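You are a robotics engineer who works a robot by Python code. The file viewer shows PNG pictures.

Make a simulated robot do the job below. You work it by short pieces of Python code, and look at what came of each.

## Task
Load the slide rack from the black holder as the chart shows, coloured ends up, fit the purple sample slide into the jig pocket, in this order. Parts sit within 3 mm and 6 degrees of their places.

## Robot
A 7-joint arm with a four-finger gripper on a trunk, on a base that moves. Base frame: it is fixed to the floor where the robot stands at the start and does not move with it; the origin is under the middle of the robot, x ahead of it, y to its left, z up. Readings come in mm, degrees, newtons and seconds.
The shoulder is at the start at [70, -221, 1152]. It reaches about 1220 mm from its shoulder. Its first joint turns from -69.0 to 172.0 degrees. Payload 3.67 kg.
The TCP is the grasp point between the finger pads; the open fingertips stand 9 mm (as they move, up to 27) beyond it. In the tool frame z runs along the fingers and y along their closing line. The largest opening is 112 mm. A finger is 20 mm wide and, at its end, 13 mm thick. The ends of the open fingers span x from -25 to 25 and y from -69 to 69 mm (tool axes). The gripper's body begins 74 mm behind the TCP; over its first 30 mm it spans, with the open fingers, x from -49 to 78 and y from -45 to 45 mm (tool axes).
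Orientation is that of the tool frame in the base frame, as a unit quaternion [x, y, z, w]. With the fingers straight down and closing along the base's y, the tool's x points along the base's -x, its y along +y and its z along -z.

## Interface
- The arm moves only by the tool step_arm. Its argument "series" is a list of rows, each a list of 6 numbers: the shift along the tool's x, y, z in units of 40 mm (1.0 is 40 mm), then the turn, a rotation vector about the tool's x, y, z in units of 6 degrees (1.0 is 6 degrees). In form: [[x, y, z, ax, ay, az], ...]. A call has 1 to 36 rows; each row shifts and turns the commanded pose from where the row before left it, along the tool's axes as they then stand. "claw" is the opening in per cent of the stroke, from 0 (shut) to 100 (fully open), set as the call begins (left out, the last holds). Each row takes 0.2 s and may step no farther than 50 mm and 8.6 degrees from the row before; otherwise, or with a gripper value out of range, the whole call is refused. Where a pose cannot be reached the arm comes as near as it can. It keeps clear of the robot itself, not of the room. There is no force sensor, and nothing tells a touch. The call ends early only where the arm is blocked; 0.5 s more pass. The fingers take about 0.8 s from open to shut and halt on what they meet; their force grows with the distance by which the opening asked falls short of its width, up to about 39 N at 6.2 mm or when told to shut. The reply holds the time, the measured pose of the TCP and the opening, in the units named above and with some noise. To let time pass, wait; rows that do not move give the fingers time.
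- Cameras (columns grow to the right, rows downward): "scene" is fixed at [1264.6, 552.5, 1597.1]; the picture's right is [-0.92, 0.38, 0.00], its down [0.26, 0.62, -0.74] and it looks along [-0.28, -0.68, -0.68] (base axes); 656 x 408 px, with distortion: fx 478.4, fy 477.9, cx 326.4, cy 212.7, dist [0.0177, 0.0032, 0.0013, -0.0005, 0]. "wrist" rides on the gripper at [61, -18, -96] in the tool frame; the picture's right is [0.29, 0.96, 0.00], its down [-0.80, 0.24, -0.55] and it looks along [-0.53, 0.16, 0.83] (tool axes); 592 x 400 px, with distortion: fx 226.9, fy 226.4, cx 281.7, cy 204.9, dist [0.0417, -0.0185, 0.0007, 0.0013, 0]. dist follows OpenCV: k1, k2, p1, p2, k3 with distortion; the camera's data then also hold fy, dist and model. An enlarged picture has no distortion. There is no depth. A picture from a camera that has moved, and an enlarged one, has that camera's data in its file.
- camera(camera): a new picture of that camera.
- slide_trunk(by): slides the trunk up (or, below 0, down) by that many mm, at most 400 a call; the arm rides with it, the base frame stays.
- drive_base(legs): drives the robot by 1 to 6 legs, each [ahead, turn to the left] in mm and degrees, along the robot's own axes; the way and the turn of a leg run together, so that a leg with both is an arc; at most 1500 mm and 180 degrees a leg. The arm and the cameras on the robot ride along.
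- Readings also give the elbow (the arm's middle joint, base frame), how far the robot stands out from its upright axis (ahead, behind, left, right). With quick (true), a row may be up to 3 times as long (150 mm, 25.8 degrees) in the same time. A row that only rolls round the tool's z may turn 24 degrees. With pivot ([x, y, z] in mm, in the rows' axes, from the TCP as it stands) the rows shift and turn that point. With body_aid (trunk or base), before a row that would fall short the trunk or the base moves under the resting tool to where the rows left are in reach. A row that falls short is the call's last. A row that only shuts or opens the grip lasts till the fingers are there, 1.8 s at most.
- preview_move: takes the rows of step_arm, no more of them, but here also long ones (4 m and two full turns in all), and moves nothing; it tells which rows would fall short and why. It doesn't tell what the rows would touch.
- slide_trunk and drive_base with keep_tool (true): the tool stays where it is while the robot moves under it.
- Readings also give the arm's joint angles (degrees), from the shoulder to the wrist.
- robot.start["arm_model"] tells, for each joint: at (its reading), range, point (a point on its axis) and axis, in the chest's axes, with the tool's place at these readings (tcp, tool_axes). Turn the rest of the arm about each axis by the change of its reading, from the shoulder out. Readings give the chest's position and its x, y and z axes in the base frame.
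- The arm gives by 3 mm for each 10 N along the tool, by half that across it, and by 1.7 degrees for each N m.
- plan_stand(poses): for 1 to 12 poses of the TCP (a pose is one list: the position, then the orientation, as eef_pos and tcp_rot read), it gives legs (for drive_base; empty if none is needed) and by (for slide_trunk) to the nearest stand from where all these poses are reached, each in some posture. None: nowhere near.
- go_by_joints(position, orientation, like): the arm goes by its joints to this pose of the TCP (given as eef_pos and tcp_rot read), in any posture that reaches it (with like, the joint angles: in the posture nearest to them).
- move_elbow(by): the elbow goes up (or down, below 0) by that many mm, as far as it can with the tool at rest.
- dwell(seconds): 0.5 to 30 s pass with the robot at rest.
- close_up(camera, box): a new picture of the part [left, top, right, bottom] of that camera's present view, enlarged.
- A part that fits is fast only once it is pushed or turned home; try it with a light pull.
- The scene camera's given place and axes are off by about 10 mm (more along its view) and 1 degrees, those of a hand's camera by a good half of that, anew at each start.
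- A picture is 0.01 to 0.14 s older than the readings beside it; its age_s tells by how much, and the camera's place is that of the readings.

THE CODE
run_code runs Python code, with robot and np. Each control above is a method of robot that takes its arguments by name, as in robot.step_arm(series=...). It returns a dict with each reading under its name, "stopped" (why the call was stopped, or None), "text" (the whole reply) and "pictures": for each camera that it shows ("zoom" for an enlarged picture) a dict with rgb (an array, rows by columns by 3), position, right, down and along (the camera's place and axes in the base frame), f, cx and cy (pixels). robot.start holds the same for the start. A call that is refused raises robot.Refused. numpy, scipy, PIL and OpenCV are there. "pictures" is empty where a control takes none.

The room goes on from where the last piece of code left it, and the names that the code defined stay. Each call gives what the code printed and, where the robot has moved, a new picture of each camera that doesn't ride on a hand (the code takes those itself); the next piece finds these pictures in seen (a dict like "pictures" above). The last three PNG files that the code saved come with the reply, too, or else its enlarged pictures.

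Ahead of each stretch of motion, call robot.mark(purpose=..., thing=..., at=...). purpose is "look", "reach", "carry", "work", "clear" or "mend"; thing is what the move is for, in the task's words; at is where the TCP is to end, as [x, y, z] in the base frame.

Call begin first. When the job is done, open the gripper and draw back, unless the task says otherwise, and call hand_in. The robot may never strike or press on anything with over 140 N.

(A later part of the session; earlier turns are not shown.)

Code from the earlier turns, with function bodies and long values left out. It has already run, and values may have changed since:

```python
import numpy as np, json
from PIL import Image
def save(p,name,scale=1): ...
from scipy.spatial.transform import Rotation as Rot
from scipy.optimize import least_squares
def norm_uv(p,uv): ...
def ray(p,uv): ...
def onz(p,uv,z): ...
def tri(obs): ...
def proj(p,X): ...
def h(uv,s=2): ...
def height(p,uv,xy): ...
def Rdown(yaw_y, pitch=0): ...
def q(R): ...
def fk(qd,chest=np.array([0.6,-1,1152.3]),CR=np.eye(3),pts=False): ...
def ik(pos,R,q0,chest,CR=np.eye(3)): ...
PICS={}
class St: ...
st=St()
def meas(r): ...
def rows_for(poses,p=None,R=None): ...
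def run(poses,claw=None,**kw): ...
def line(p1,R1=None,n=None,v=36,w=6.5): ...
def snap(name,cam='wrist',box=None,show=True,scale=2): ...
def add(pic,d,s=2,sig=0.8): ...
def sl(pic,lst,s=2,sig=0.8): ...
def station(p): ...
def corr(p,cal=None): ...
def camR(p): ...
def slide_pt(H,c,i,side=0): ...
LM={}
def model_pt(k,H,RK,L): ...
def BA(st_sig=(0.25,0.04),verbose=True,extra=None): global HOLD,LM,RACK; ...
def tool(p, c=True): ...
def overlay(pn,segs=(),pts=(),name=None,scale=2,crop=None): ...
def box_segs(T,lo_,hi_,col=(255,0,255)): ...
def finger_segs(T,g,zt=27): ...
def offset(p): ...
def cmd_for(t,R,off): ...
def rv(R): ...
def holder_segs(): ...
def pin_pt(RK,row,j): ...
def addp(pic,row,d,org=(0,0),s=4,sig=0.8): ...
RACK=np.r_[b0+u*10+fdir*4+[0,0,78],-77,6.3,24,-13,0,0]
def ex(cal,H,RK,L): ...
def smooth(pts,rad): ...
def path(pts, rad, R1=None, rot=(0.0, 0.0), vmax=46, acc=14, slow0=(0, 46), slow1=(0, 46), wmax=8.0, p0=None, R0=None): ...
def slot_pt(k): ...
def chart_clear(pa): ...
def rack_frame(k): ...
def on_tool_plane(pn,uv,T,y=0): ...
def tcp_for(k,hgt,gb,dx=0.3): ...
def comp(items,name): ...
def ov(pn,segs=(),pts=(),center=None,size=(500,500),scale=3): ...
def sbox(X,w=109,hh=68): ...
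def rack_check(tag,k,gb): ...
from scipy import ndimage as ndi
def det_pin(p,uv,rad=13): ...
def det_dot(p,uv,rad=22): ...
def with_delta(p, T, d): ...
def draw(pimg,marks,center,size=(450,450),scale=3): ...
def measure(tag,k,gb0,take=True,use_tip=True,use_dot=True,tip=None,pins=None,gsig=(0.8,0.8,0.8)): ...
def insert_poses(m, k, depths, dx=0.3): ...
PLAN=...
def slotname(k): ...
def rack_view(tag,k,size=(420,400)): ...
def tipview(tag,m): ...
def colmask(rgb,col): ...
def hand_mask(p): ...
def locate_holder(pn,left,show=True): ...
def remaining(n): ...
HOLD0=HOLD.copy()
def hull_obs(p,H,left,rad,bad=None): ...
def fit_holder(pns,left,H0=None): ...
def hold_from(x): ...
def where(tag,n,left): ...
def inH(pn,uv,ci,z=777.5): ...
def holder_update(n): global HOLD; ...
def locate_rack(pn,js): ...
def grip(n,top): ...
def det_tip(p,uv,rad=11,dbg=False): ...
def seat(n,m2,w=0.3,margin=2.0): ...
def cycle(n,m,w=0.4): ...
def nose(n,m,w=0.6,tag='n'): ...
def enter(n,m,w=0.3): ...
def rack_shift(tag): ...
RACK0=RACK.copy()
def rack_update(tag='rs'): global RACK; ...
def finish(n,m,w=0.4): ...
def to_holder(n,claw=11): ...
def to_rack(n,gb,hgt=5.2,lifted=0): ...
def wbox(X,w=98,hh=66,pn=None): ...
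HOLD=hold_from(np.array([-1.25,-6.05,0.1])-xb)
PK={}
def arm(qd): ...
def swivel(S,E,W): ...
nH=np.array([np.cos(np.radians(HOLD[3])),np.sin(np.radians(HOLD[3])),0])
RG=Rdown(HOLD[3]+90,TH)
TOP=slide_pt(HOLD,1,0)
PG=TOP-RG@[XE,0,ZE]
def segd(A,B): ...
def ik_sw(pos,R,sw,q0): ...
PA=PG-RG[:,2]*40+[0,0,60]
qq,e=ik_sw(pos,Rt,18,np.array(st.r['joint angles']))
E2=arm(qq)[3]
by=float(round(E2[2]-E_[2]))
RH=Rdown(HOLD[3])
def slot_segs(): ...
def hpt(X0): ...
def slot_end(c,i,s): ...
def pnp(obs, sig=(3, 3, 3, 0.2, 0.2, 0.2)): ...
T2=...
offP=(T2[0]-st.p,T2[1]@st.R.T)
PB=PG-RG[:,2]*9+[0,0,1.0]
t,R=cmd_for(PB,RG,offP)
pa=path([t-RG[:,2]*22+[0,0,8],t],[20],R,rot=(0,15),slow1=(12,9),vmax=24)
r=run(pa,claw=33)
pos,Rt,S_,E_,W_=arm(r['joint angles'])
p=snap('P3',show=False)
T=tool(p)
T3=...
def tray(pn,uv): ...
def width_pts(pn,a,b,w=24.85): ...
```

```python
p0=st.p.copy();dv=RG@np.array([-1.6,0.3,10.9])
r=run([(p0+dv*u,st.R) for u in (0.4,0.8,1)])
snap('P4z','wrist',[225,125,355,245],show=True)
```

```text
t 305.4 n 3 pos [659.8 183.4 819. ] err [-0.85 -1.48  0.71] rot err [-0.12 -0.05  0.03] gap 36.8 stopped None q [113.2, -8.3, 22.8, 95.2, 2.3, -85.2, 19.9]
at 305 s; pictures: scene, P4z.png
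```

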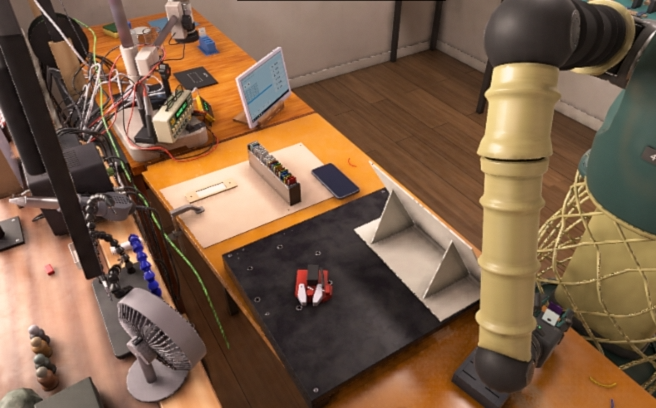

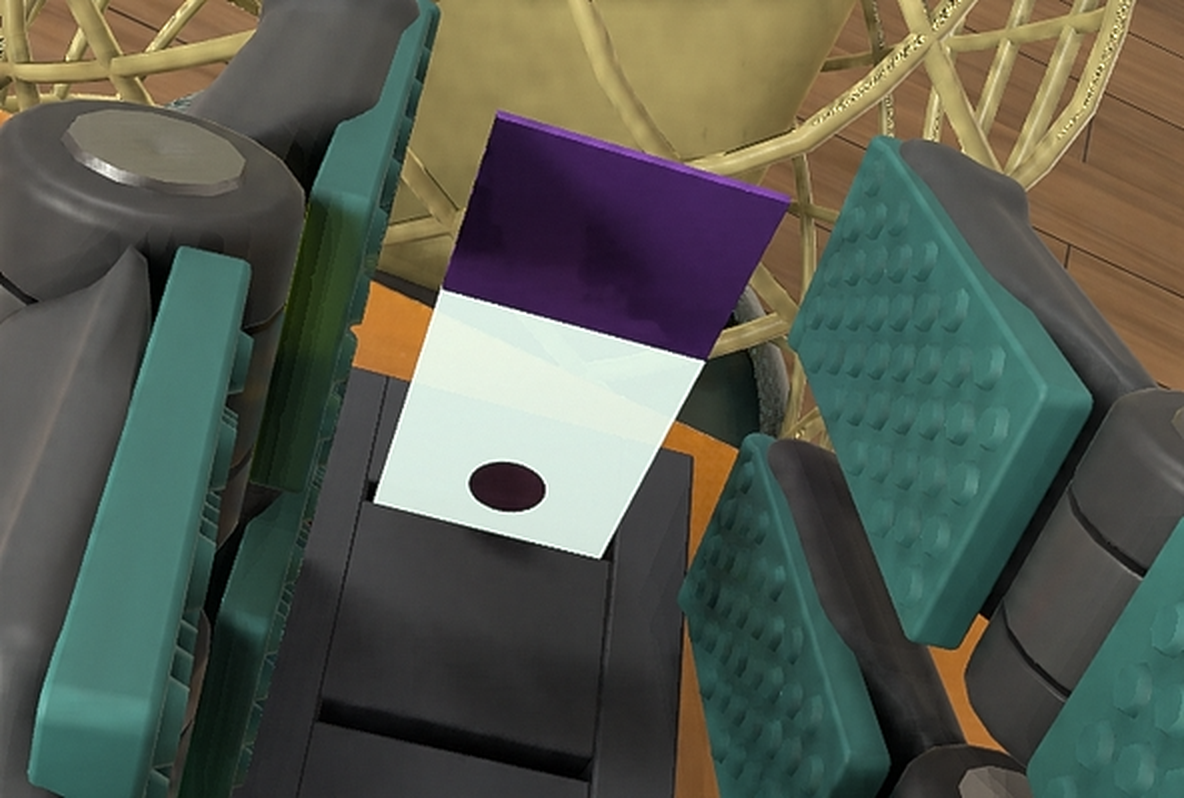

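```python
T4,d=pnp([('P4z',X,h(uv)) for X,uv in [(slide_pt(HOLD,1,0,-1),(498,114)),(slide_pt(HOLD,1,0,1),(792,200)),(slot_end(1,1,-1),(321,711)),(slot_end(1,1,1),(591,771)),(hpt(LM['hNL']),(693,456))]])
print('top in tool',T4[1].T@(TOP-T4[0]),'rot',rv(RG.T@T4[1]),'off',T4[0]-st.p,'low tip z',(T4[0]+T4[1]@[-25,0,26.8])[2])
print('by width',width_pts('P4z',h((498,114)),h((792,200))),width_pts('P4z',h((440,290)),h((707,361))),width_pts('P4z',h((374,502)),h((601,558))))
```

```text
delta [-0.4   1.45 -0.    0.09 -0.12 -0.18] sd [0.16 0.11 0.32 0.17 0.17 0.12] res [ 0.3 -0.1 -0.8 -0.2  0.  -0.   1.   0.4 -0.4  0.1]
top in tool [20.35  0.06 21.26] rot [ 0.26 -0.03 -0.32] off [-0.85 -0.25 -2.36] low tip z 782.7048824453948
by width (array([20.51,  0.02, 20.69]), array([-0.12, -0.  , -0.04])) (array([ 2.57, -0.3 , 25.66]), array([-0.01, -0.  , -0.  ])) (array([-27.49,  -0.19,  36.7 ]), array([-0.13, -0.  , -0.08]))
at 305 s; pictures: none, as the robot has not moved
```

```python
r=run([(st.p,st.R)],claw=0)
snap('P5z','wrist',[225,125,355,245],show=True)
```

```text
t 306.0 n 1 pos [660.  183.4 818.9] err [-0.65 -1.48  0.61] rot err [-0.07  0.02  0.15] gap 25.2 stopped None q [113.1, -8.3, 22.8, 95.1, 2.3, -85.2, 19.8]
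at 306 s; pictures: scene, P5z.png
```

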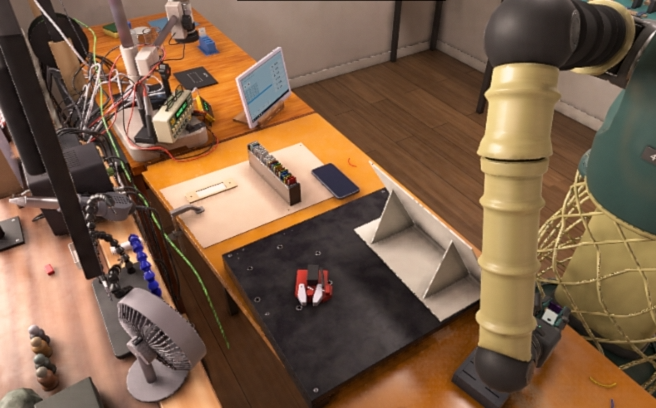

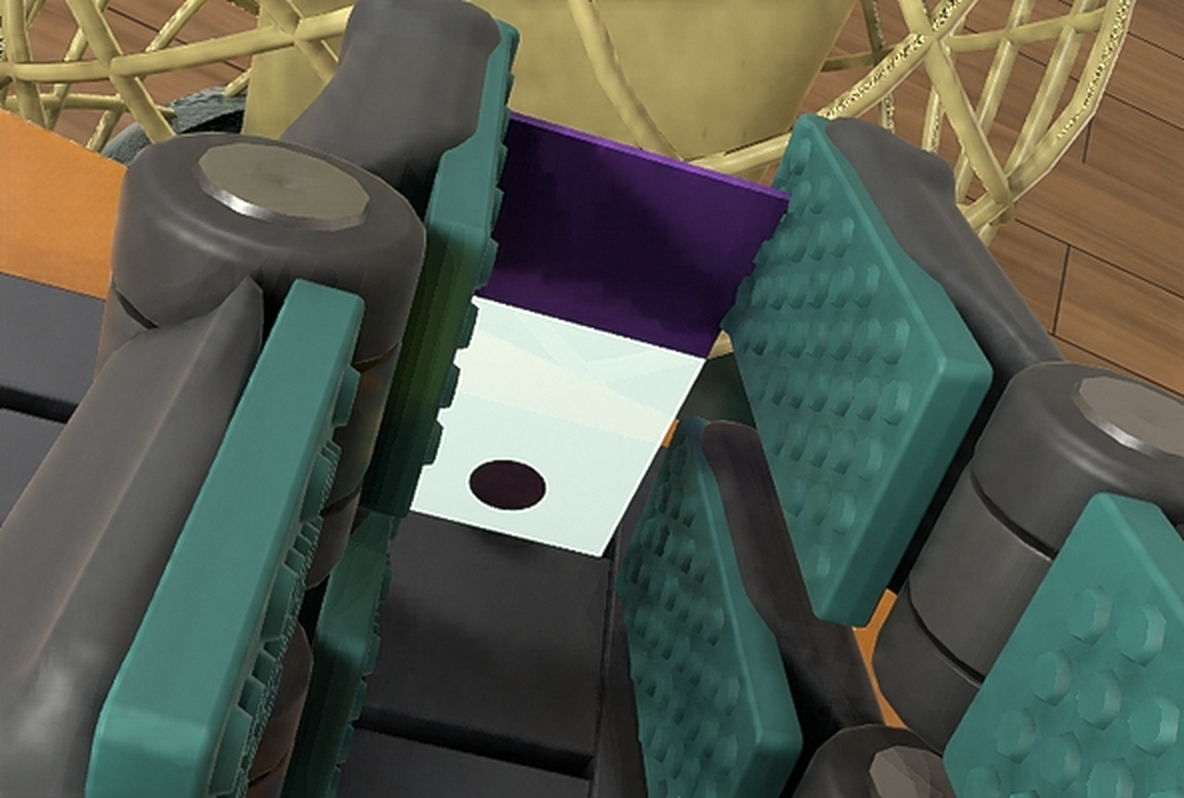

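```python
PC=np.mean(list(PK.values()),0);JH=8.9;jv=np.array([np.cos(np.radians(JH)),np.sin(np.radians(JH)),0]);lv=np.array([-jv[1],jv[0],0]);ZJ=755.3;ZF=752.9
A_t=np.array([20.4,0.05,21.1]);thp=70.8
def place_pose(A_t,thp,alpha=7.2,zB=ZF+1.2,along=37.5):
    b=np.array([-np.sin(np.radians(thp)),0,np.cos(np.radians(thp))]);R=Rdown(JH+90,-(90-thp-alpha));B=PC+jv*along;B[2]=zB
    return B-R@(A_t+75*b),R
PP,RP=place_pose(A_t,thp);print(PP,'corner z',(PP+RP@[25.3,0,26.8])[2],'body corner',PP+RP@[78,0,-74])
offJ=(np.array([2.0,-1.0,-3.0]),Rot.from_rotvec(np.radians([0.1,-0.05,-0.05])).as_matrix())
t,R=cmd_for(PP+[0,0,30],RP,offJ)
upv=np.array([0,0,1.])*np.cos(np.radians(2.6))-nH*np.sin(np.radians(2.6))
pa=path([st.p+upv*125,[790,232,1020],[950,250,1035],[1085,-200,1000],t+[0,0,85],t],[(60,60),60,130,150,(110,60)],R,rot=(90,300),slow0=(32,11),slow1=(20,12),acc=13)
print(len(pa));qq=np.array(st.r['joint angles'])
for i,(p_,R_) in enumerate(pa):
    sw=np.interp(i,[0,len(pa)*.2,len(pa)*.6],[19,30,65]);qq,e=ik_sw(p_,R_,sw,qq);pp,Rt,S_,E_,W_=arm(qq)
    if i%3==0 or i==len(pa)-1: print(i,p_.round(0),W_.round(0),'fore',round(segd(E_,W_)),'hand',round(segd(W_,pp+Rt[:,2]*27)),'slide',round(segd(pp+Rt@A_t,pp+Rt@[-50,0,46])),round(e,1))
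tx=robot.preview_move(series=rows_for(pa))['text'];print(tx)
assert len(pa)<=36 and 'every row' in tx
robot.mark(purpose='carry',thing='purple sample slide to the jig pocket',at=PP.tolist())
r=run(pa)
p=snap('J1',show=False);T=tool(p);print(T[0]-PP,rv(RP.T@T[1]))
snap('J1z','wrist',[215,105,355,245]);snap('J1s','scene',sbox(PC+[0,0,25]))
```

```text
[1134.55 -527.42  788.38] corner z 756.9057839081331 body corner [1043.97 -541.6   844.55]
34
0 [660. 185. 826.] [851. 263. 909.] fore 114 hand 127 slide 128 0.0
3 [659. 184. 863.] [849. 262. 946.] fore 123 hand 130 slide 128 0.0
6 [691. 196. 962.] [ 877.  271. 1055.] fore 187 hand 136 slide 135 0.0
9 [ 809.  233. 1019.] [ 977.  298. 1147.] fore 278 hand 131 slide 129 0.0
12 [ 938.  213. 1030.] [1072.  263. 1199.] fore 321 hand 160 slide 154 0.0
15 [ 997.   92. 1023.] [1083.  123. 1224.] fore 331 hand 175 slide 161 0.0
18 [1037.  -39. 1013.] [1068.  -25. 1231.] fore 316 hand 199 slide 180 0.0
21 [1073. -171.  998.] [1057. -170. 1219.] fore 292 hand 218 slide 199 0.0
24 [1099. -302.  970.] [1054. -309. 1187.] fore 301 hand 258 slide 254 0.0
27 [1119. -433.  933.] [1074. -439. 1150.] fore 355 hand 343 slide 350 0.0
30 [1132. -525.  861.] [1087. -531. 1078.] fore 388 hand 413 slide 441 0.0
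33 [1133. -526.  821.] [1087. -533. 1038.] fore 377 hand 411 slide 452 0.0
every row is in reach
t 313.3 n 34 pos [1132.4 -528.1  821.7] err [-0.15 -1.68  0.32] rot err [ 0.2   0.33 -0.29] gap 25.2 stopped None q [127.4, 49.4, -2.6, 71.1, -29.5, -38.6, -17.3]
[-1.36 -2.23 32.37] [0.04 0.23 0.04]
at 313 s; pictures: scene, J1z.png, J1s.png
```

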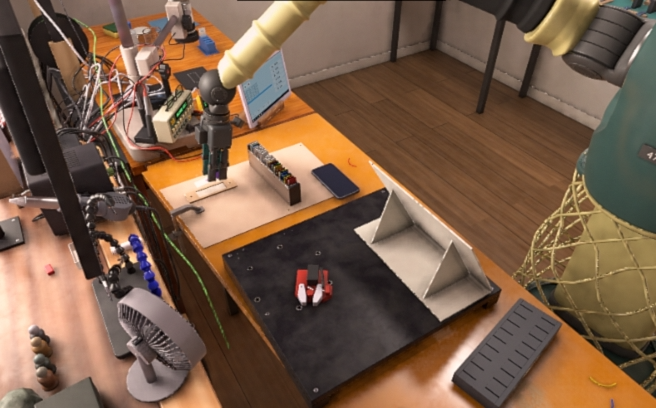

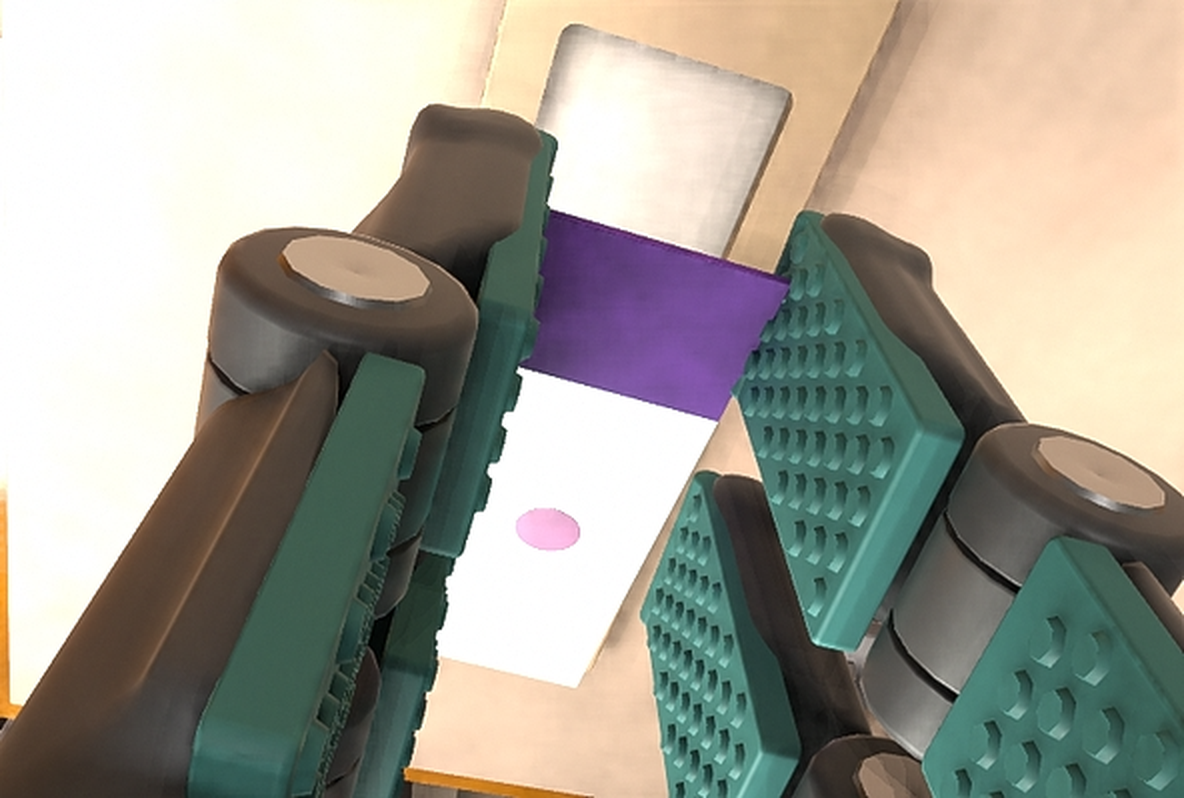

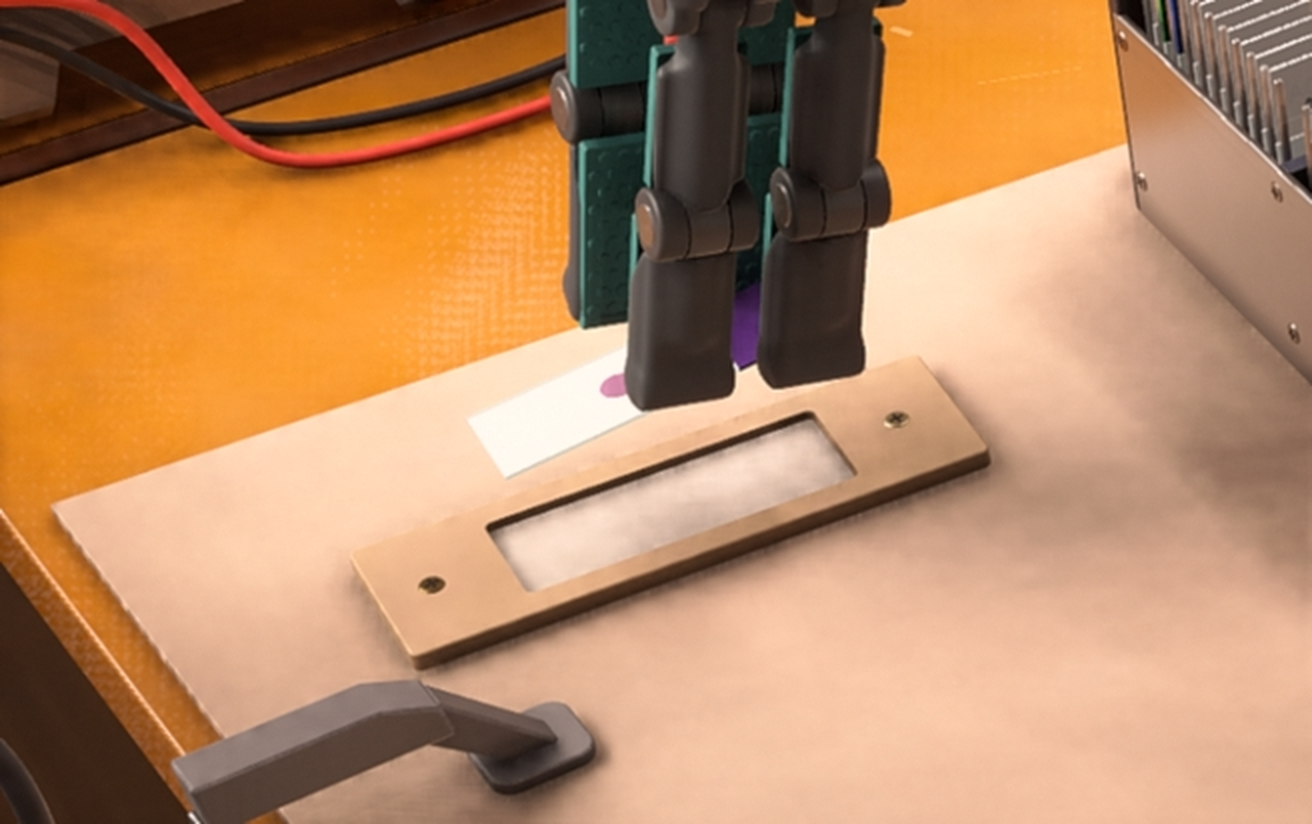

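```python
def rim(pn,a,b,out,rad=3,p=None):
    # edge near the segment a-b (pocket frame), strongest colour step; returns its offset along 'out'
    p=corr(PICS[pn]) if p is None else p;img=ndi.gaussian_filter(p['rgb'].astype(float),(0.6,0.6,0));W=lambda v: np.array([PC[0],PC[1],ZJ])+jv*v[0]+lv*v[1]
    ts=np.arange(-2.2,2.21,.05);prof=0
    for u in np.linspace(0,1,25):
        c=np.array(a)*(1-u)+np.array(b)*u;uv=proj(p,[W(c+np.array(out)*t) for t in ts]);prof=prof+np.array([ndi.map_coordinates(img[...,k],[uv[:,1],uv[:,0]],order=1) for k in range(3)]).T/25
    g=np.linalg.norm(np.gradient(prof,axis=0),axis=1);pk=[i for i in range(1,len(g)-1) if g[i]>=g[i-1] and g[i]>g[i+1] and g[i]>0.3*g.max()]
    return [(round(float(np.dot(a,out)+ts[i]),2),round(float(g[i]),1)) for i in pk]
for pn in ('sj','w6_j'):
    print(pn,'far',rim(pn,(39,-10),(39,10),(1,0)),'near',rim(pn,(-39,-10),(-39,10),(-1,0)))
    print('   left',rim(pn,(-33,14.2),(-5,14.2),(0,1)),rim(pn,(5,14.2),(33,14.2),(0,1)),'right',rim(pn,(-33,-14.2),(-5,-14.2),(0,-1)),rim(pn,(5,-14.2),(33,-14.2),(0,-1)))
print('screws',[(round(np.dot(LM[k]-PC,jv),2),round(np.dot(LM[k]-PC,lv),2)) for k in('js1','js2')])
snap('J1y','wrist',[245,70,355,145])
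```

```text
sj far [(37.85, 2.1), (39.6, 3.1)] near [(37.65, 4.9), (38.95, 5.6)]
   left [(14.2, 1.9)] [(14.05, 1.9)] right [(14.15, 8.3)] [(14.2, 8.5)]
w6_j far [(36.95, 13.0), (39.3, 14.0)] near [(39.1, 4.9)]
   left [(14.15, 7.1)] [(14.15, 7.3)] right [(13.0, 16.9), (14.35, 23.9)] [(12.95, 17.4), (14.35, 20.4)]
screws [(np.float64(-53.93), np.float64(-0.17)), (np.float64(56.29), np.float64(-0.18))]
at 313 s; pictures: J1y.png
```

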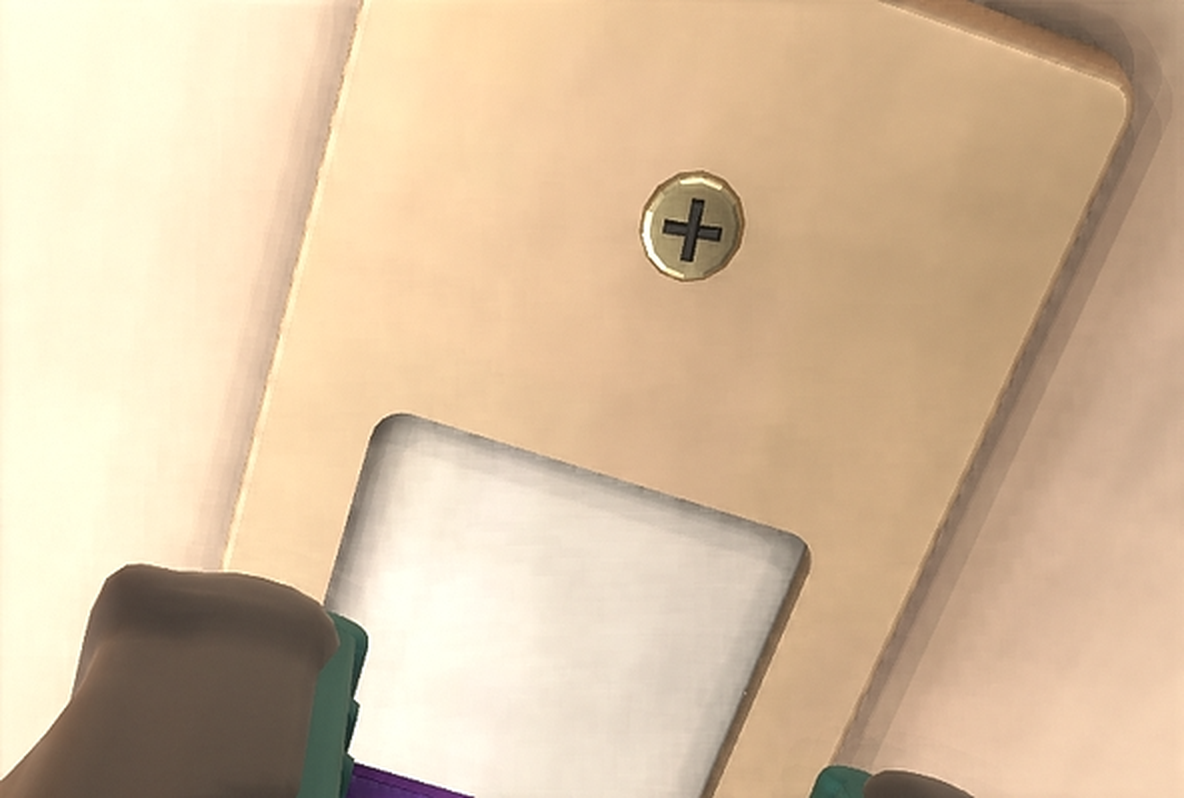

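```python
PC0=PC.copy();PC=PC0+jv*0.2-lv*0.05;PC[2]=ZJ;ZF=752.6;HL,HW=39.25,14.2
def slide_frame(T,s):
    # s: A(3), thp, yaw, roll ; returns near-end centre and axes (along, left, up)
    Rs=Rot.from_euler('y',-s[3],degrees=True).as_matrix()@np.array([[0,0,-1],[0,1,0],[1,0,0.]])@Rot.from_euler('zx',[s[4],s[5]],degrees=True).as_matrix()
    return T[0]+T[1]@s[:3],T[1]@Rs
def spt(F,v): return F[0]+F[1]@np.array(v,float)
def pk(v): return PC+jv*v[0]+lv*v[1]
def linedist(p,A,B,uv):
    a,b=proj(p,[A,B]);t=(b-a)/np.linalg.norm(b-a);return (uv-a)@np.array([-t[1],t[0]])
def fitj(wpn,pts,rims,spts,slines,s0,ssig,w=0.8):
    T=tool(PICS[wpn],False);ps={n:corr(PICS[n]) for n in {o[0] for o in pts+rims+spts+slines}}
    def f(x):
        cam={n:(with_delta(p,T,x[:6])[0] if p['cam']=='wrist' else p) for n,p in ps.items()};T2=with_delta(ps[wpn],T,x[:6])[1];F=slide_frame(T2,x[6:]);r=[x[:6]/[1.5,1.5,1.5,.15,.15,.15],(x[6:]-s0)/ssig]
        r+=[(proj(cam[n],X)[0]-h(uv))/1.5 for n,X,uv in pts]+[[linedist(cam[n],pk(a),pk(b),h(uv))/w] for n,a,b,uv in rims]
        r+=[(proj(cam[n],spt(F,v))[0]-h(uv))/(w if cam[n]['cam']=='wrist' else 0.5) for n,v,uv in spts]+[[linedist(cam[n],spt(F,a),spt(F,b),h(uv))/w] for n,a,b,uv in slines]
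        return np.concatenate(r)
    s=least_squares(f,np.r_[np.zeros(6),s0],loss='soft_l1',f_scale=2);x=s.x;T2=with_delta(ps[wpn],T,x[:6])[1];F=slide_frame(T2,x[6:]);M=np.c_[jv,lv,[0,0,1]]
    print('delta',x[:6],'slide',x[6:],'cost',round(s.cost,1),'res',s.fun[12:].round(1))
    N,Fa=M.T@(spt(F,[0,0,0])-PC),M.T@(spt(F,[75,0,0])-PC)
    print('near end',N,'far end',Fa,'roll',np.degrees(np.arcsin(F[1][2,1])).round(2),'finger corner above jig',((T2[0]+T2[1]@[25.3,0,26.8])[2]-ZJ).round(2),'off',T2[0]-PICS[wpn]['cmd'][0],rv(T2[1]@PICS[wpn]['cmd'][1].T))
    return dict(T=T2,s=x[6:],F=F,N=N,Fa=Fa,off=(T2[0]-PICS[wpn]['cmd'][0],T2[1]@PICS[wpn]['cmd'][1].T))
NR_,NL_,FR_,FL_=(-HL,-HW),(-HL,HW),(HL,-HW),(HL,HW);W2=12.45
s0=np.array([20.4,0.05,21.1,70.8,0,0])
print(slide_frame((np.zeros(3),np.eye(3)),s0)[1])
J=fitj('J1z',[('J1y',LM['js1'],(692,230))],
  [('J1y',NR_,NL_,(420,417)),('J1y',NR_,NL_,(780,528)),('J1y',NR_,FR_,(368,440)),('J1y',NR_,FR_,(330,600)),('J1y',NL_,FL_,(806,570)),('J1y',NL_,FL_,(714,790)),('J1z',NL_,FL_,(727,258))],
  [('J1z',(0,W2,.6),(790,283)),('J1z',(19.3,W2,.6),(716,421)),('J1z',(75,W2,.6),(578,688)),('J1z',(43,0,.6),(548,528)),('J1s',(75,-W2,.6),(468,419)),('J1s',(75,W2,-.6),(506,478))],
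  [('J1z',(0,-W2,.6),(0,W2,.6),(560,217)),('J1z',(75,-W2,.6),(75,W2,.6),(445,659)),('J1z',(19.3,-W2,.6),(19.3,W2,.6),(525,368)),('J1s',(0,W2,-.6),(75,W2,-.6),(741,370))],
  s0,np.array([.5,.3,.5,1.5,.5,.7]))
```

```text
[[-0.94  0.   -0.33]
 [ 0.    1.    0.  ]
 [ 0.33  0.   -0.94]]
delta [-1.25  0.44  0.85 -0.08  0.06  0.03] slide [20.41 -0.12 21.97 71.08  0.2   0.83] cost 19.5 res [-0.9 -1.8  0.  -0.6  0.7 -3.7  1.5  0.4  0.2 -0.6  0.9  1.  -0.2 -0.6  0.5  0.7 -0.5 -1.7 -3.2  1.9  1.  -0.2  0.9  0.1 -0. ]
near end [-37.37  -1.63  39.21] far end [37.04 -1.43 29.8 ] roll 0.9 finger corner above jig 33.5 off [ 1.95 -2.58 -1.21] [ 0.11  0.25 -0.11]
at 313 s; pictures: none, as the robot has not moved
```

```python
p0=st.p.copy();sh=jv*0.5+lv*1.25;dz=29.8+1.2
robot.mark(purpose='carry',thing='purple sample slide to the jig pocket',at=PP.tolist())
r=run([(p0+sh*min(1,2.5*u)+[0,0,-dz*u],st.R) for u in (0.15,0.42,0.68,0.86,0.95,1)])
snap('J2z','wrist',[225,110,355,240]);snap('J2y','wrist',[250,75,360,150],show=False);p=snap('J2s','scene',sbox(PC+[0,0,5]),show=False)
Image.fromarray(p['rgb']).crop((200,130,460,290)).resize((1040,640),Image.LANCZOS).save('b.png')
```

```text
t 315.0 n 6 pos [1133.  -526.1  789.9] err [ 0.15 -0.99 -0.48] rot err [ 0.08 -0.02  0.04] gap 25.2 stopped None q [123.2, 50.1, -0.5, 69.6, -28.6, -36.8, -18.4]
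at 315 s; pictures: scene, J2z.png, b.png
```

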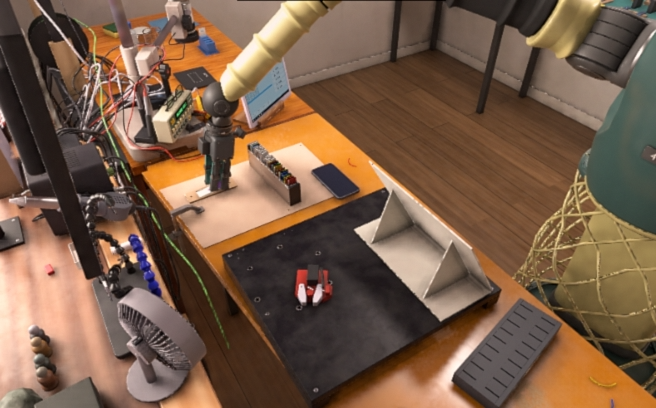

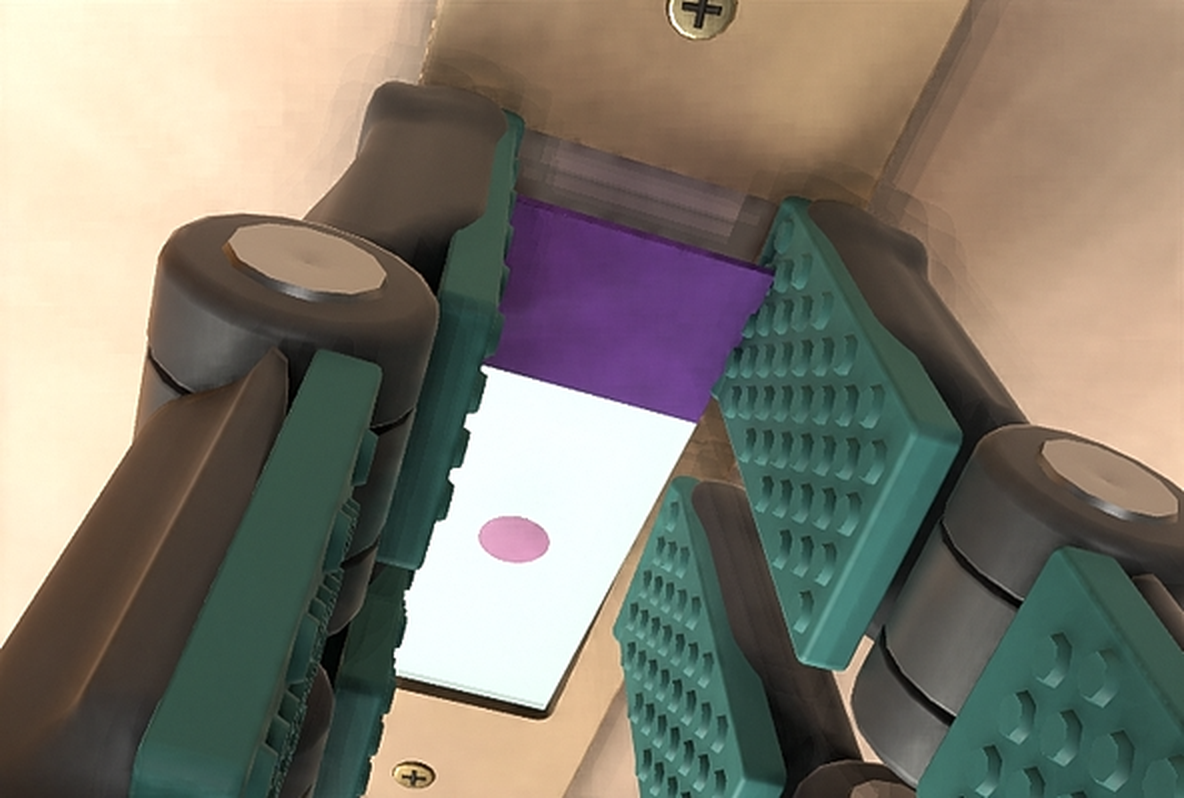

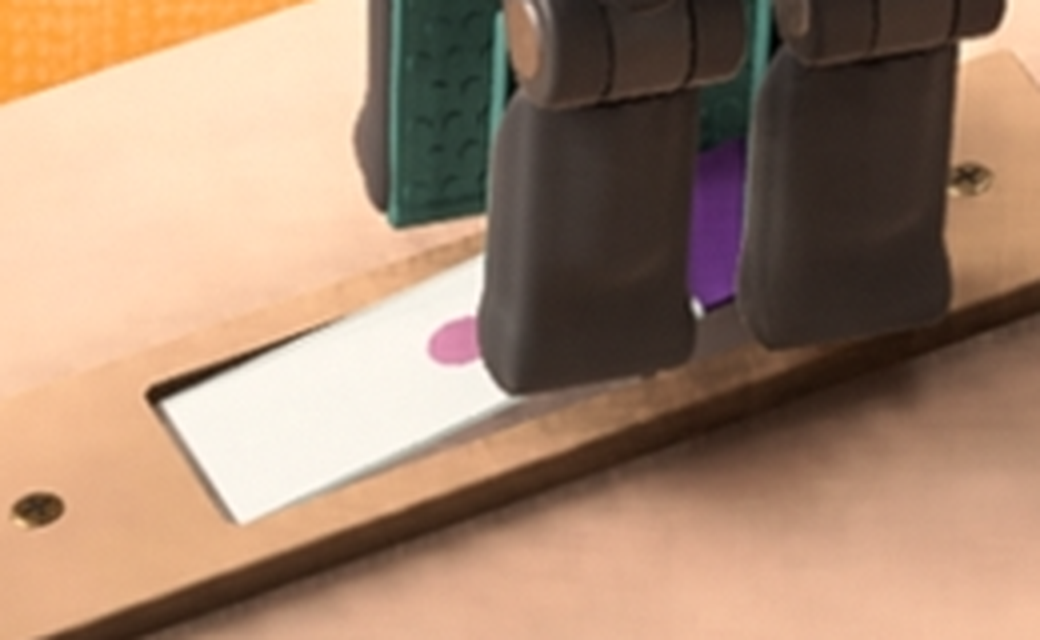

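```python
c2=lambda uv: (h(uv,4)+(200,130)+.5)*2-.5
J2=fitj('J2z',[('J2z',LM['js1'],(701,8)),('J2z',LM['js2'],(413,776))],
  [('J2z',FR_,FL_,(400,689)),('J2z',FR_,FL_,(535,717)),('J2z',NL_,FL_,(553,708)),('J2z',NR_,NL_,(530,131)),('J2z',NR_,NL_,(775,200))],
  [('J2z',(0,W2,.6),(773,275)),('J2z',(19.3,W2,.6),(696,423)),('J2z',(75,W2,.6),(545,708)),('J2z',(43,0,.6),(514,539)),('J2s',(75,-W2,.6),c2((160,402)))],
  [('J2z',(0,-W2,.6),(0,W2,.6),(525,203)),('J2z',(75,-W2,.6),(75,W2,.6),(400,677)),('J2z',(19.3,-W2,.6),(19.3,W2,.6),(490,367)),('J2s',(0,W2,-.6),(75,W2,-.6),c2((703,316))),('J2s',(0,-W2,.6),(75,-W2,.6),c2((480,257)))],
  J['s'],np.array([.3,.2,.3,.7,.3,.5]))
```

```text
delta [-0.71  0.01  0.29 -0.05 -0.06 -0.01] slide [20.36 -0.14 22.05 71.08  0.15  0.55] cost 6.6 res [-0.5 -1.3  0.1 -1.1  0.3 -1.1  0.8  0.8 -1.2 -0.1  0.5 -0.  -0.5 -0.3  1.5  0.4 -1.2  0.6  0.2 -0.5  0.1  0.3 -0.1 -0.7]
near end [-36.78   0.63   7.69] far end [37.69  0.82 -1.17] roll 0.57 finger corner above jig 2.01 off [ 1.61 -1.55 -1.55] [ 0.13 -0.18 -0.06]
at 315 s; pictures: none, as the robot has not moved
```

```python
robot.mark(purpose='clear',thing='purple sample slide in the jig pocket',at=(J2['T'][0]+[-20,0,170]).tolist())
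r=run([(st.p,st.R)],claw=33)
snap('J3z','wrist',[225,110,355,240])
```

```text
t 315.6 n 1 pos [1134.  -527.7  789.4] err [ 1.15 -2.59 -0.98] rot err [ 0.09 -0.02 -0.07] gap 37.1 stopped None q [123.0, 50.2, -0.4, 69.3, -28.6, -37.0, -18.5]
at 316 s; pictures: scene, J3z.png
```

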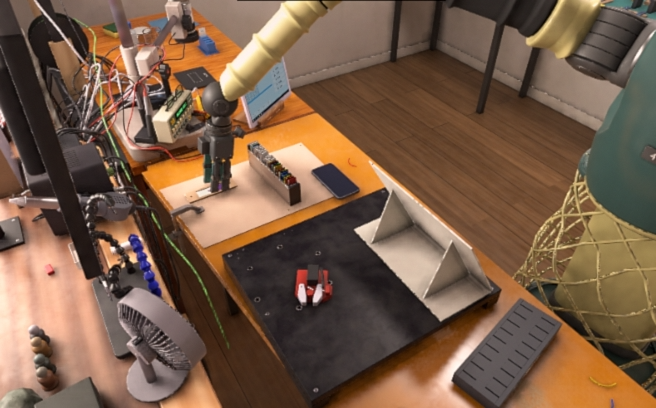

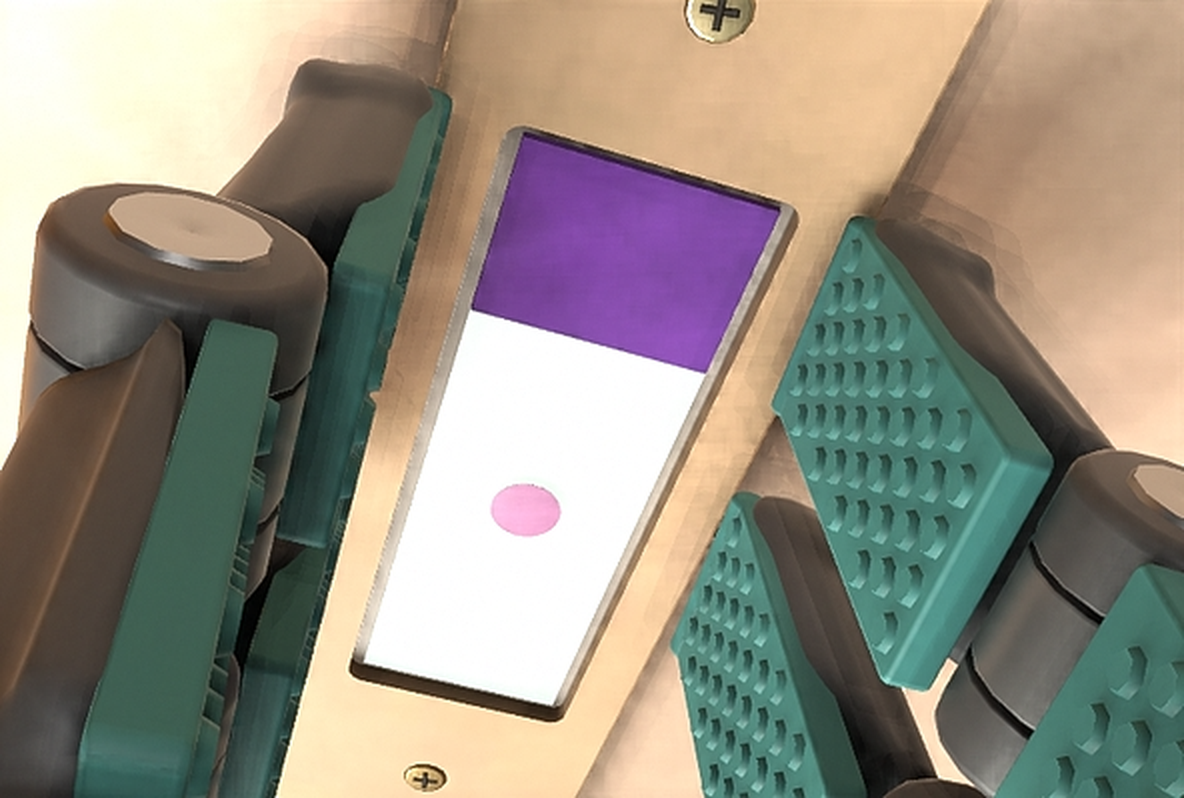

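```python
end=np.array([1010,-490,1010.])
robot.mark(purpose='clear',thing='purple sample slide in the jig pocket',at=end.tolist())
pa=path([st.p+[0,0,170],end],[(70,90)],Rdown(100),rot=(80,0))
print(robot.preview_move(series=rows_for(pa))['text'])
r=run(pa,claw=100)
p=snap('F1','scene',sbox(PC),show=False);a=Image.fromarray(p['rgb']).crop((190,130,470,290)).resize((840,480),Image.LANCZOS)
p=snap('F2','scene',[225,135,334,203],show=False);b=Image.fromarray(p['rgb']).crop((120,25,480,400)).resize((720,750),Image.LANCZOS)
comp([b,a],'a.png')
rack_update()
snap('F3','wrist',wbox(slot_pt(16),230,130))
```

```text
every row is in reach
t 318.7 n 10 pos [1009.8 -490.  1009.1] err [-0.2  0.  -0.9] rot err [ 0.01 -0.11 -0.02] gap 111.4 stopped None q [154.6, 41.1, -18.3, 88.9, -31.9, -54.2, -12.2]
rack shift (front, left, yaw) [-0.27 -1.23 -0.06] patches 5 rms 0.24
at 319 s; pictures: scene, a.png, F3.png
```

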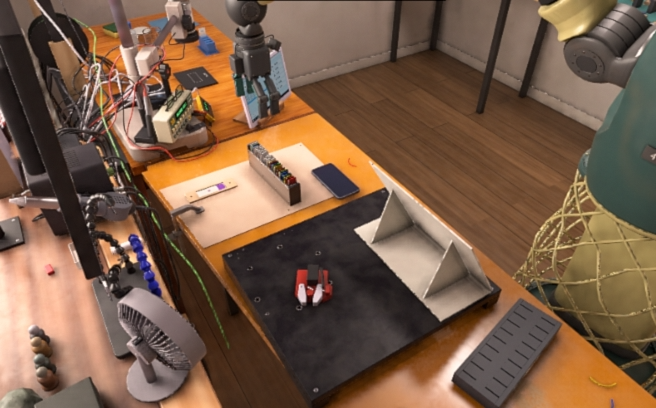

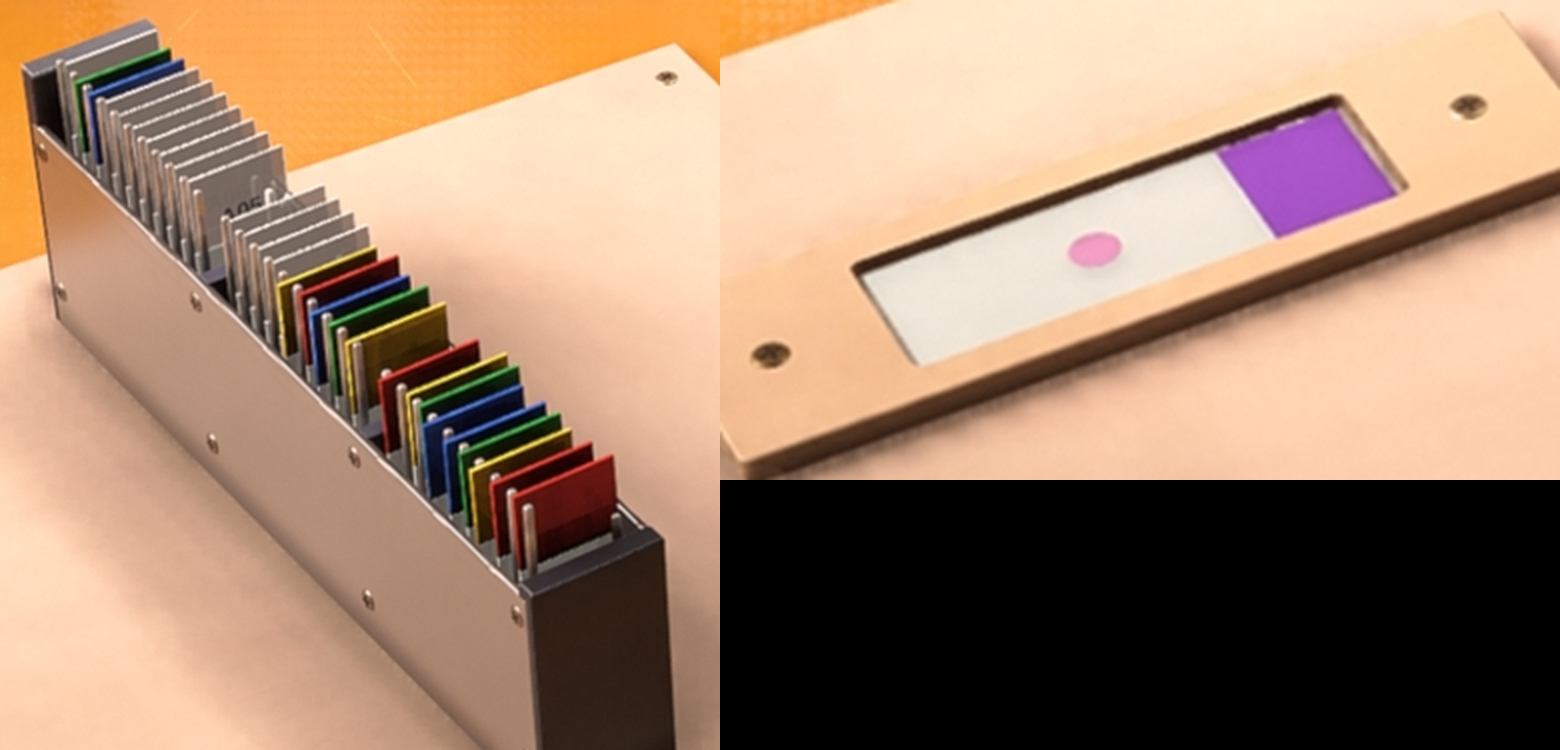

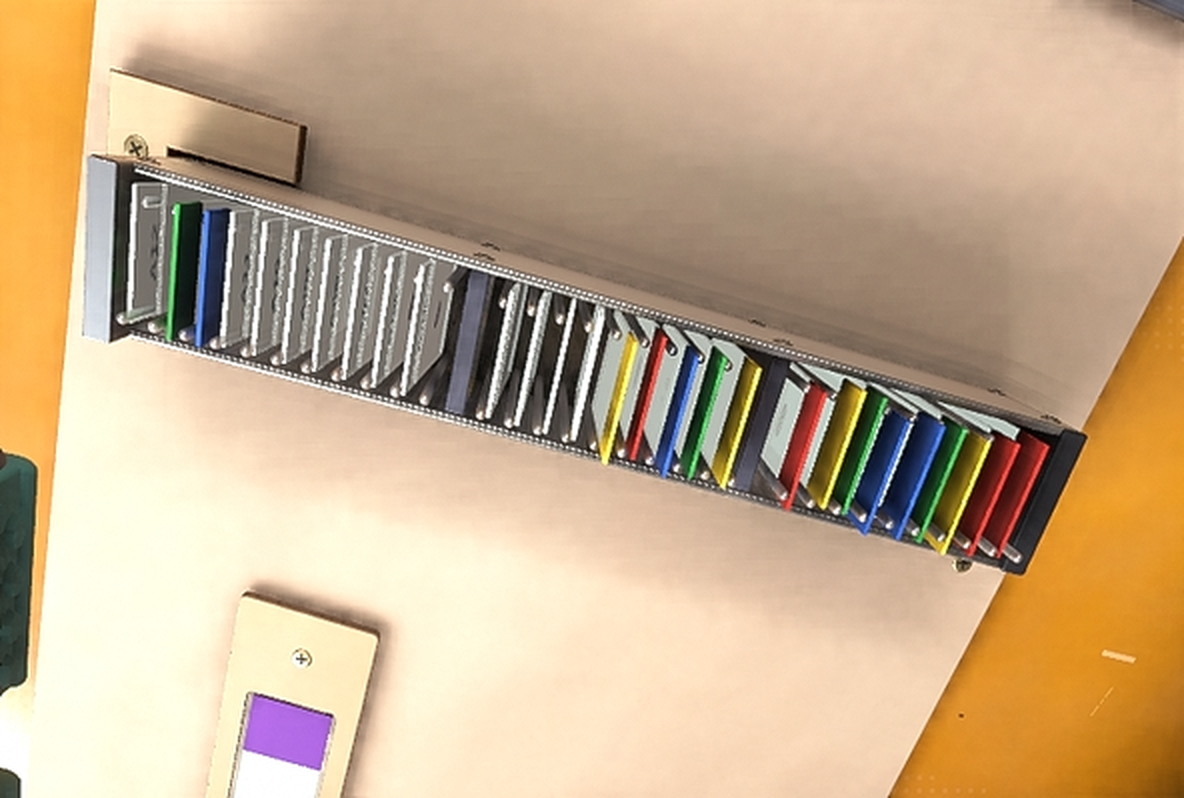

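```python
sc={0:(613,456),1:(592,443),2:(571,430),3:(560,415),4:(546,404),5:(522,387),6:(518,367),7:(507,354),8:(478,341),11:(444,303),12:(428,287),13:(409,277),14:(398,257),15:(376,248),29:(183,61),30:(169,49)}
wr={0:(1049,445),1:(1018,445),2:(991,441),3:(964,432),4:(942,425),5:(908,418),6:(882,395),7:(865,389),8:(826,391),11:(759,366),12:(724,357),13:(696,354),14:(665,336),15:(632,341),29:(206,210),30:(176,205)}
mv=RACK[:3]-RACK0[:3]
T,d=pnp([('F3',LM['wLf']+mv,h((1087,435))),('F3',LM['wRf']+mv,h((90,156))),('F3',LM['wRb']+mv,h((84,333))),('F3',LM['js1'],h((302,658)))])
pw=with_delta(corr(PICS['F3']),tool(PICS['F3'],False),d)[0];ps=corr(PICS['F2'])
for k,col,_ in PLAN:
    X,e=tri([(pw,h(wr[k])),(ps,h(sc[k])+(120,25))]);S,RR=rack_frame(k);print(slotname(k),col,(RR.T@(X-S)-[12.45,0,0]).round(1),round(e[0],1))
```

```text
delta [-1.41  0.38 -0.93  0.02  0.12 -0.06] sd [0.64 0.77 0.56 0.18 0.18 0.09] res [ 0.1  0.1 -0.4 -0.4  0.4  1.  -0.1 -0.8]
left bay slot 1 red [ 1.1 -1.4 -0.1] 0.0
left bay slot 2 red [-0.4 -1.5 -0. ] 0.3
left bay slot 3 yellow [-1.3 -1.4 -0.1] 0.0
left bay slot 4 green [-0.7 -1.3  0.2] 0.5
left bay slot 5 blue [-0.7 -0.2  0.5] 0.3
left bay slot 6 blue [-1.5 -1.7  0.4] 0.0
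left bay slot 7 green [ 1.6 -2.5  0.8] 0.2
left bay slot 8 yellow [ 1.8 -0.4 -0. ] 0.1
left bay slot 9 red [-0.7 -2.   0.2] 0.1
middle bay slot 1 yellow [ 0.4  1.1 -0.1] 0.0
middle bay slot 2 green [ 0.5 -0.1  0.2] 0.3
middle bay slot 3 blue [-0.6  0.3  0.6] 0.2
middle bay slot 4 red [ 1.1 -0.8  0.2] 0.1
middle bay slot 5 yellow [-1.2 -0.7  0.5] 0.5
right bay slot 8 blue [ 0.5 -0.8  0.4] 0.3
right bay slot 9 green [-0.1 -0.1 -0. ] 0.4
at 319 s; pictures: none, as the robot has not moved
```

Request:
hand_in()

```text
Handed in.
```

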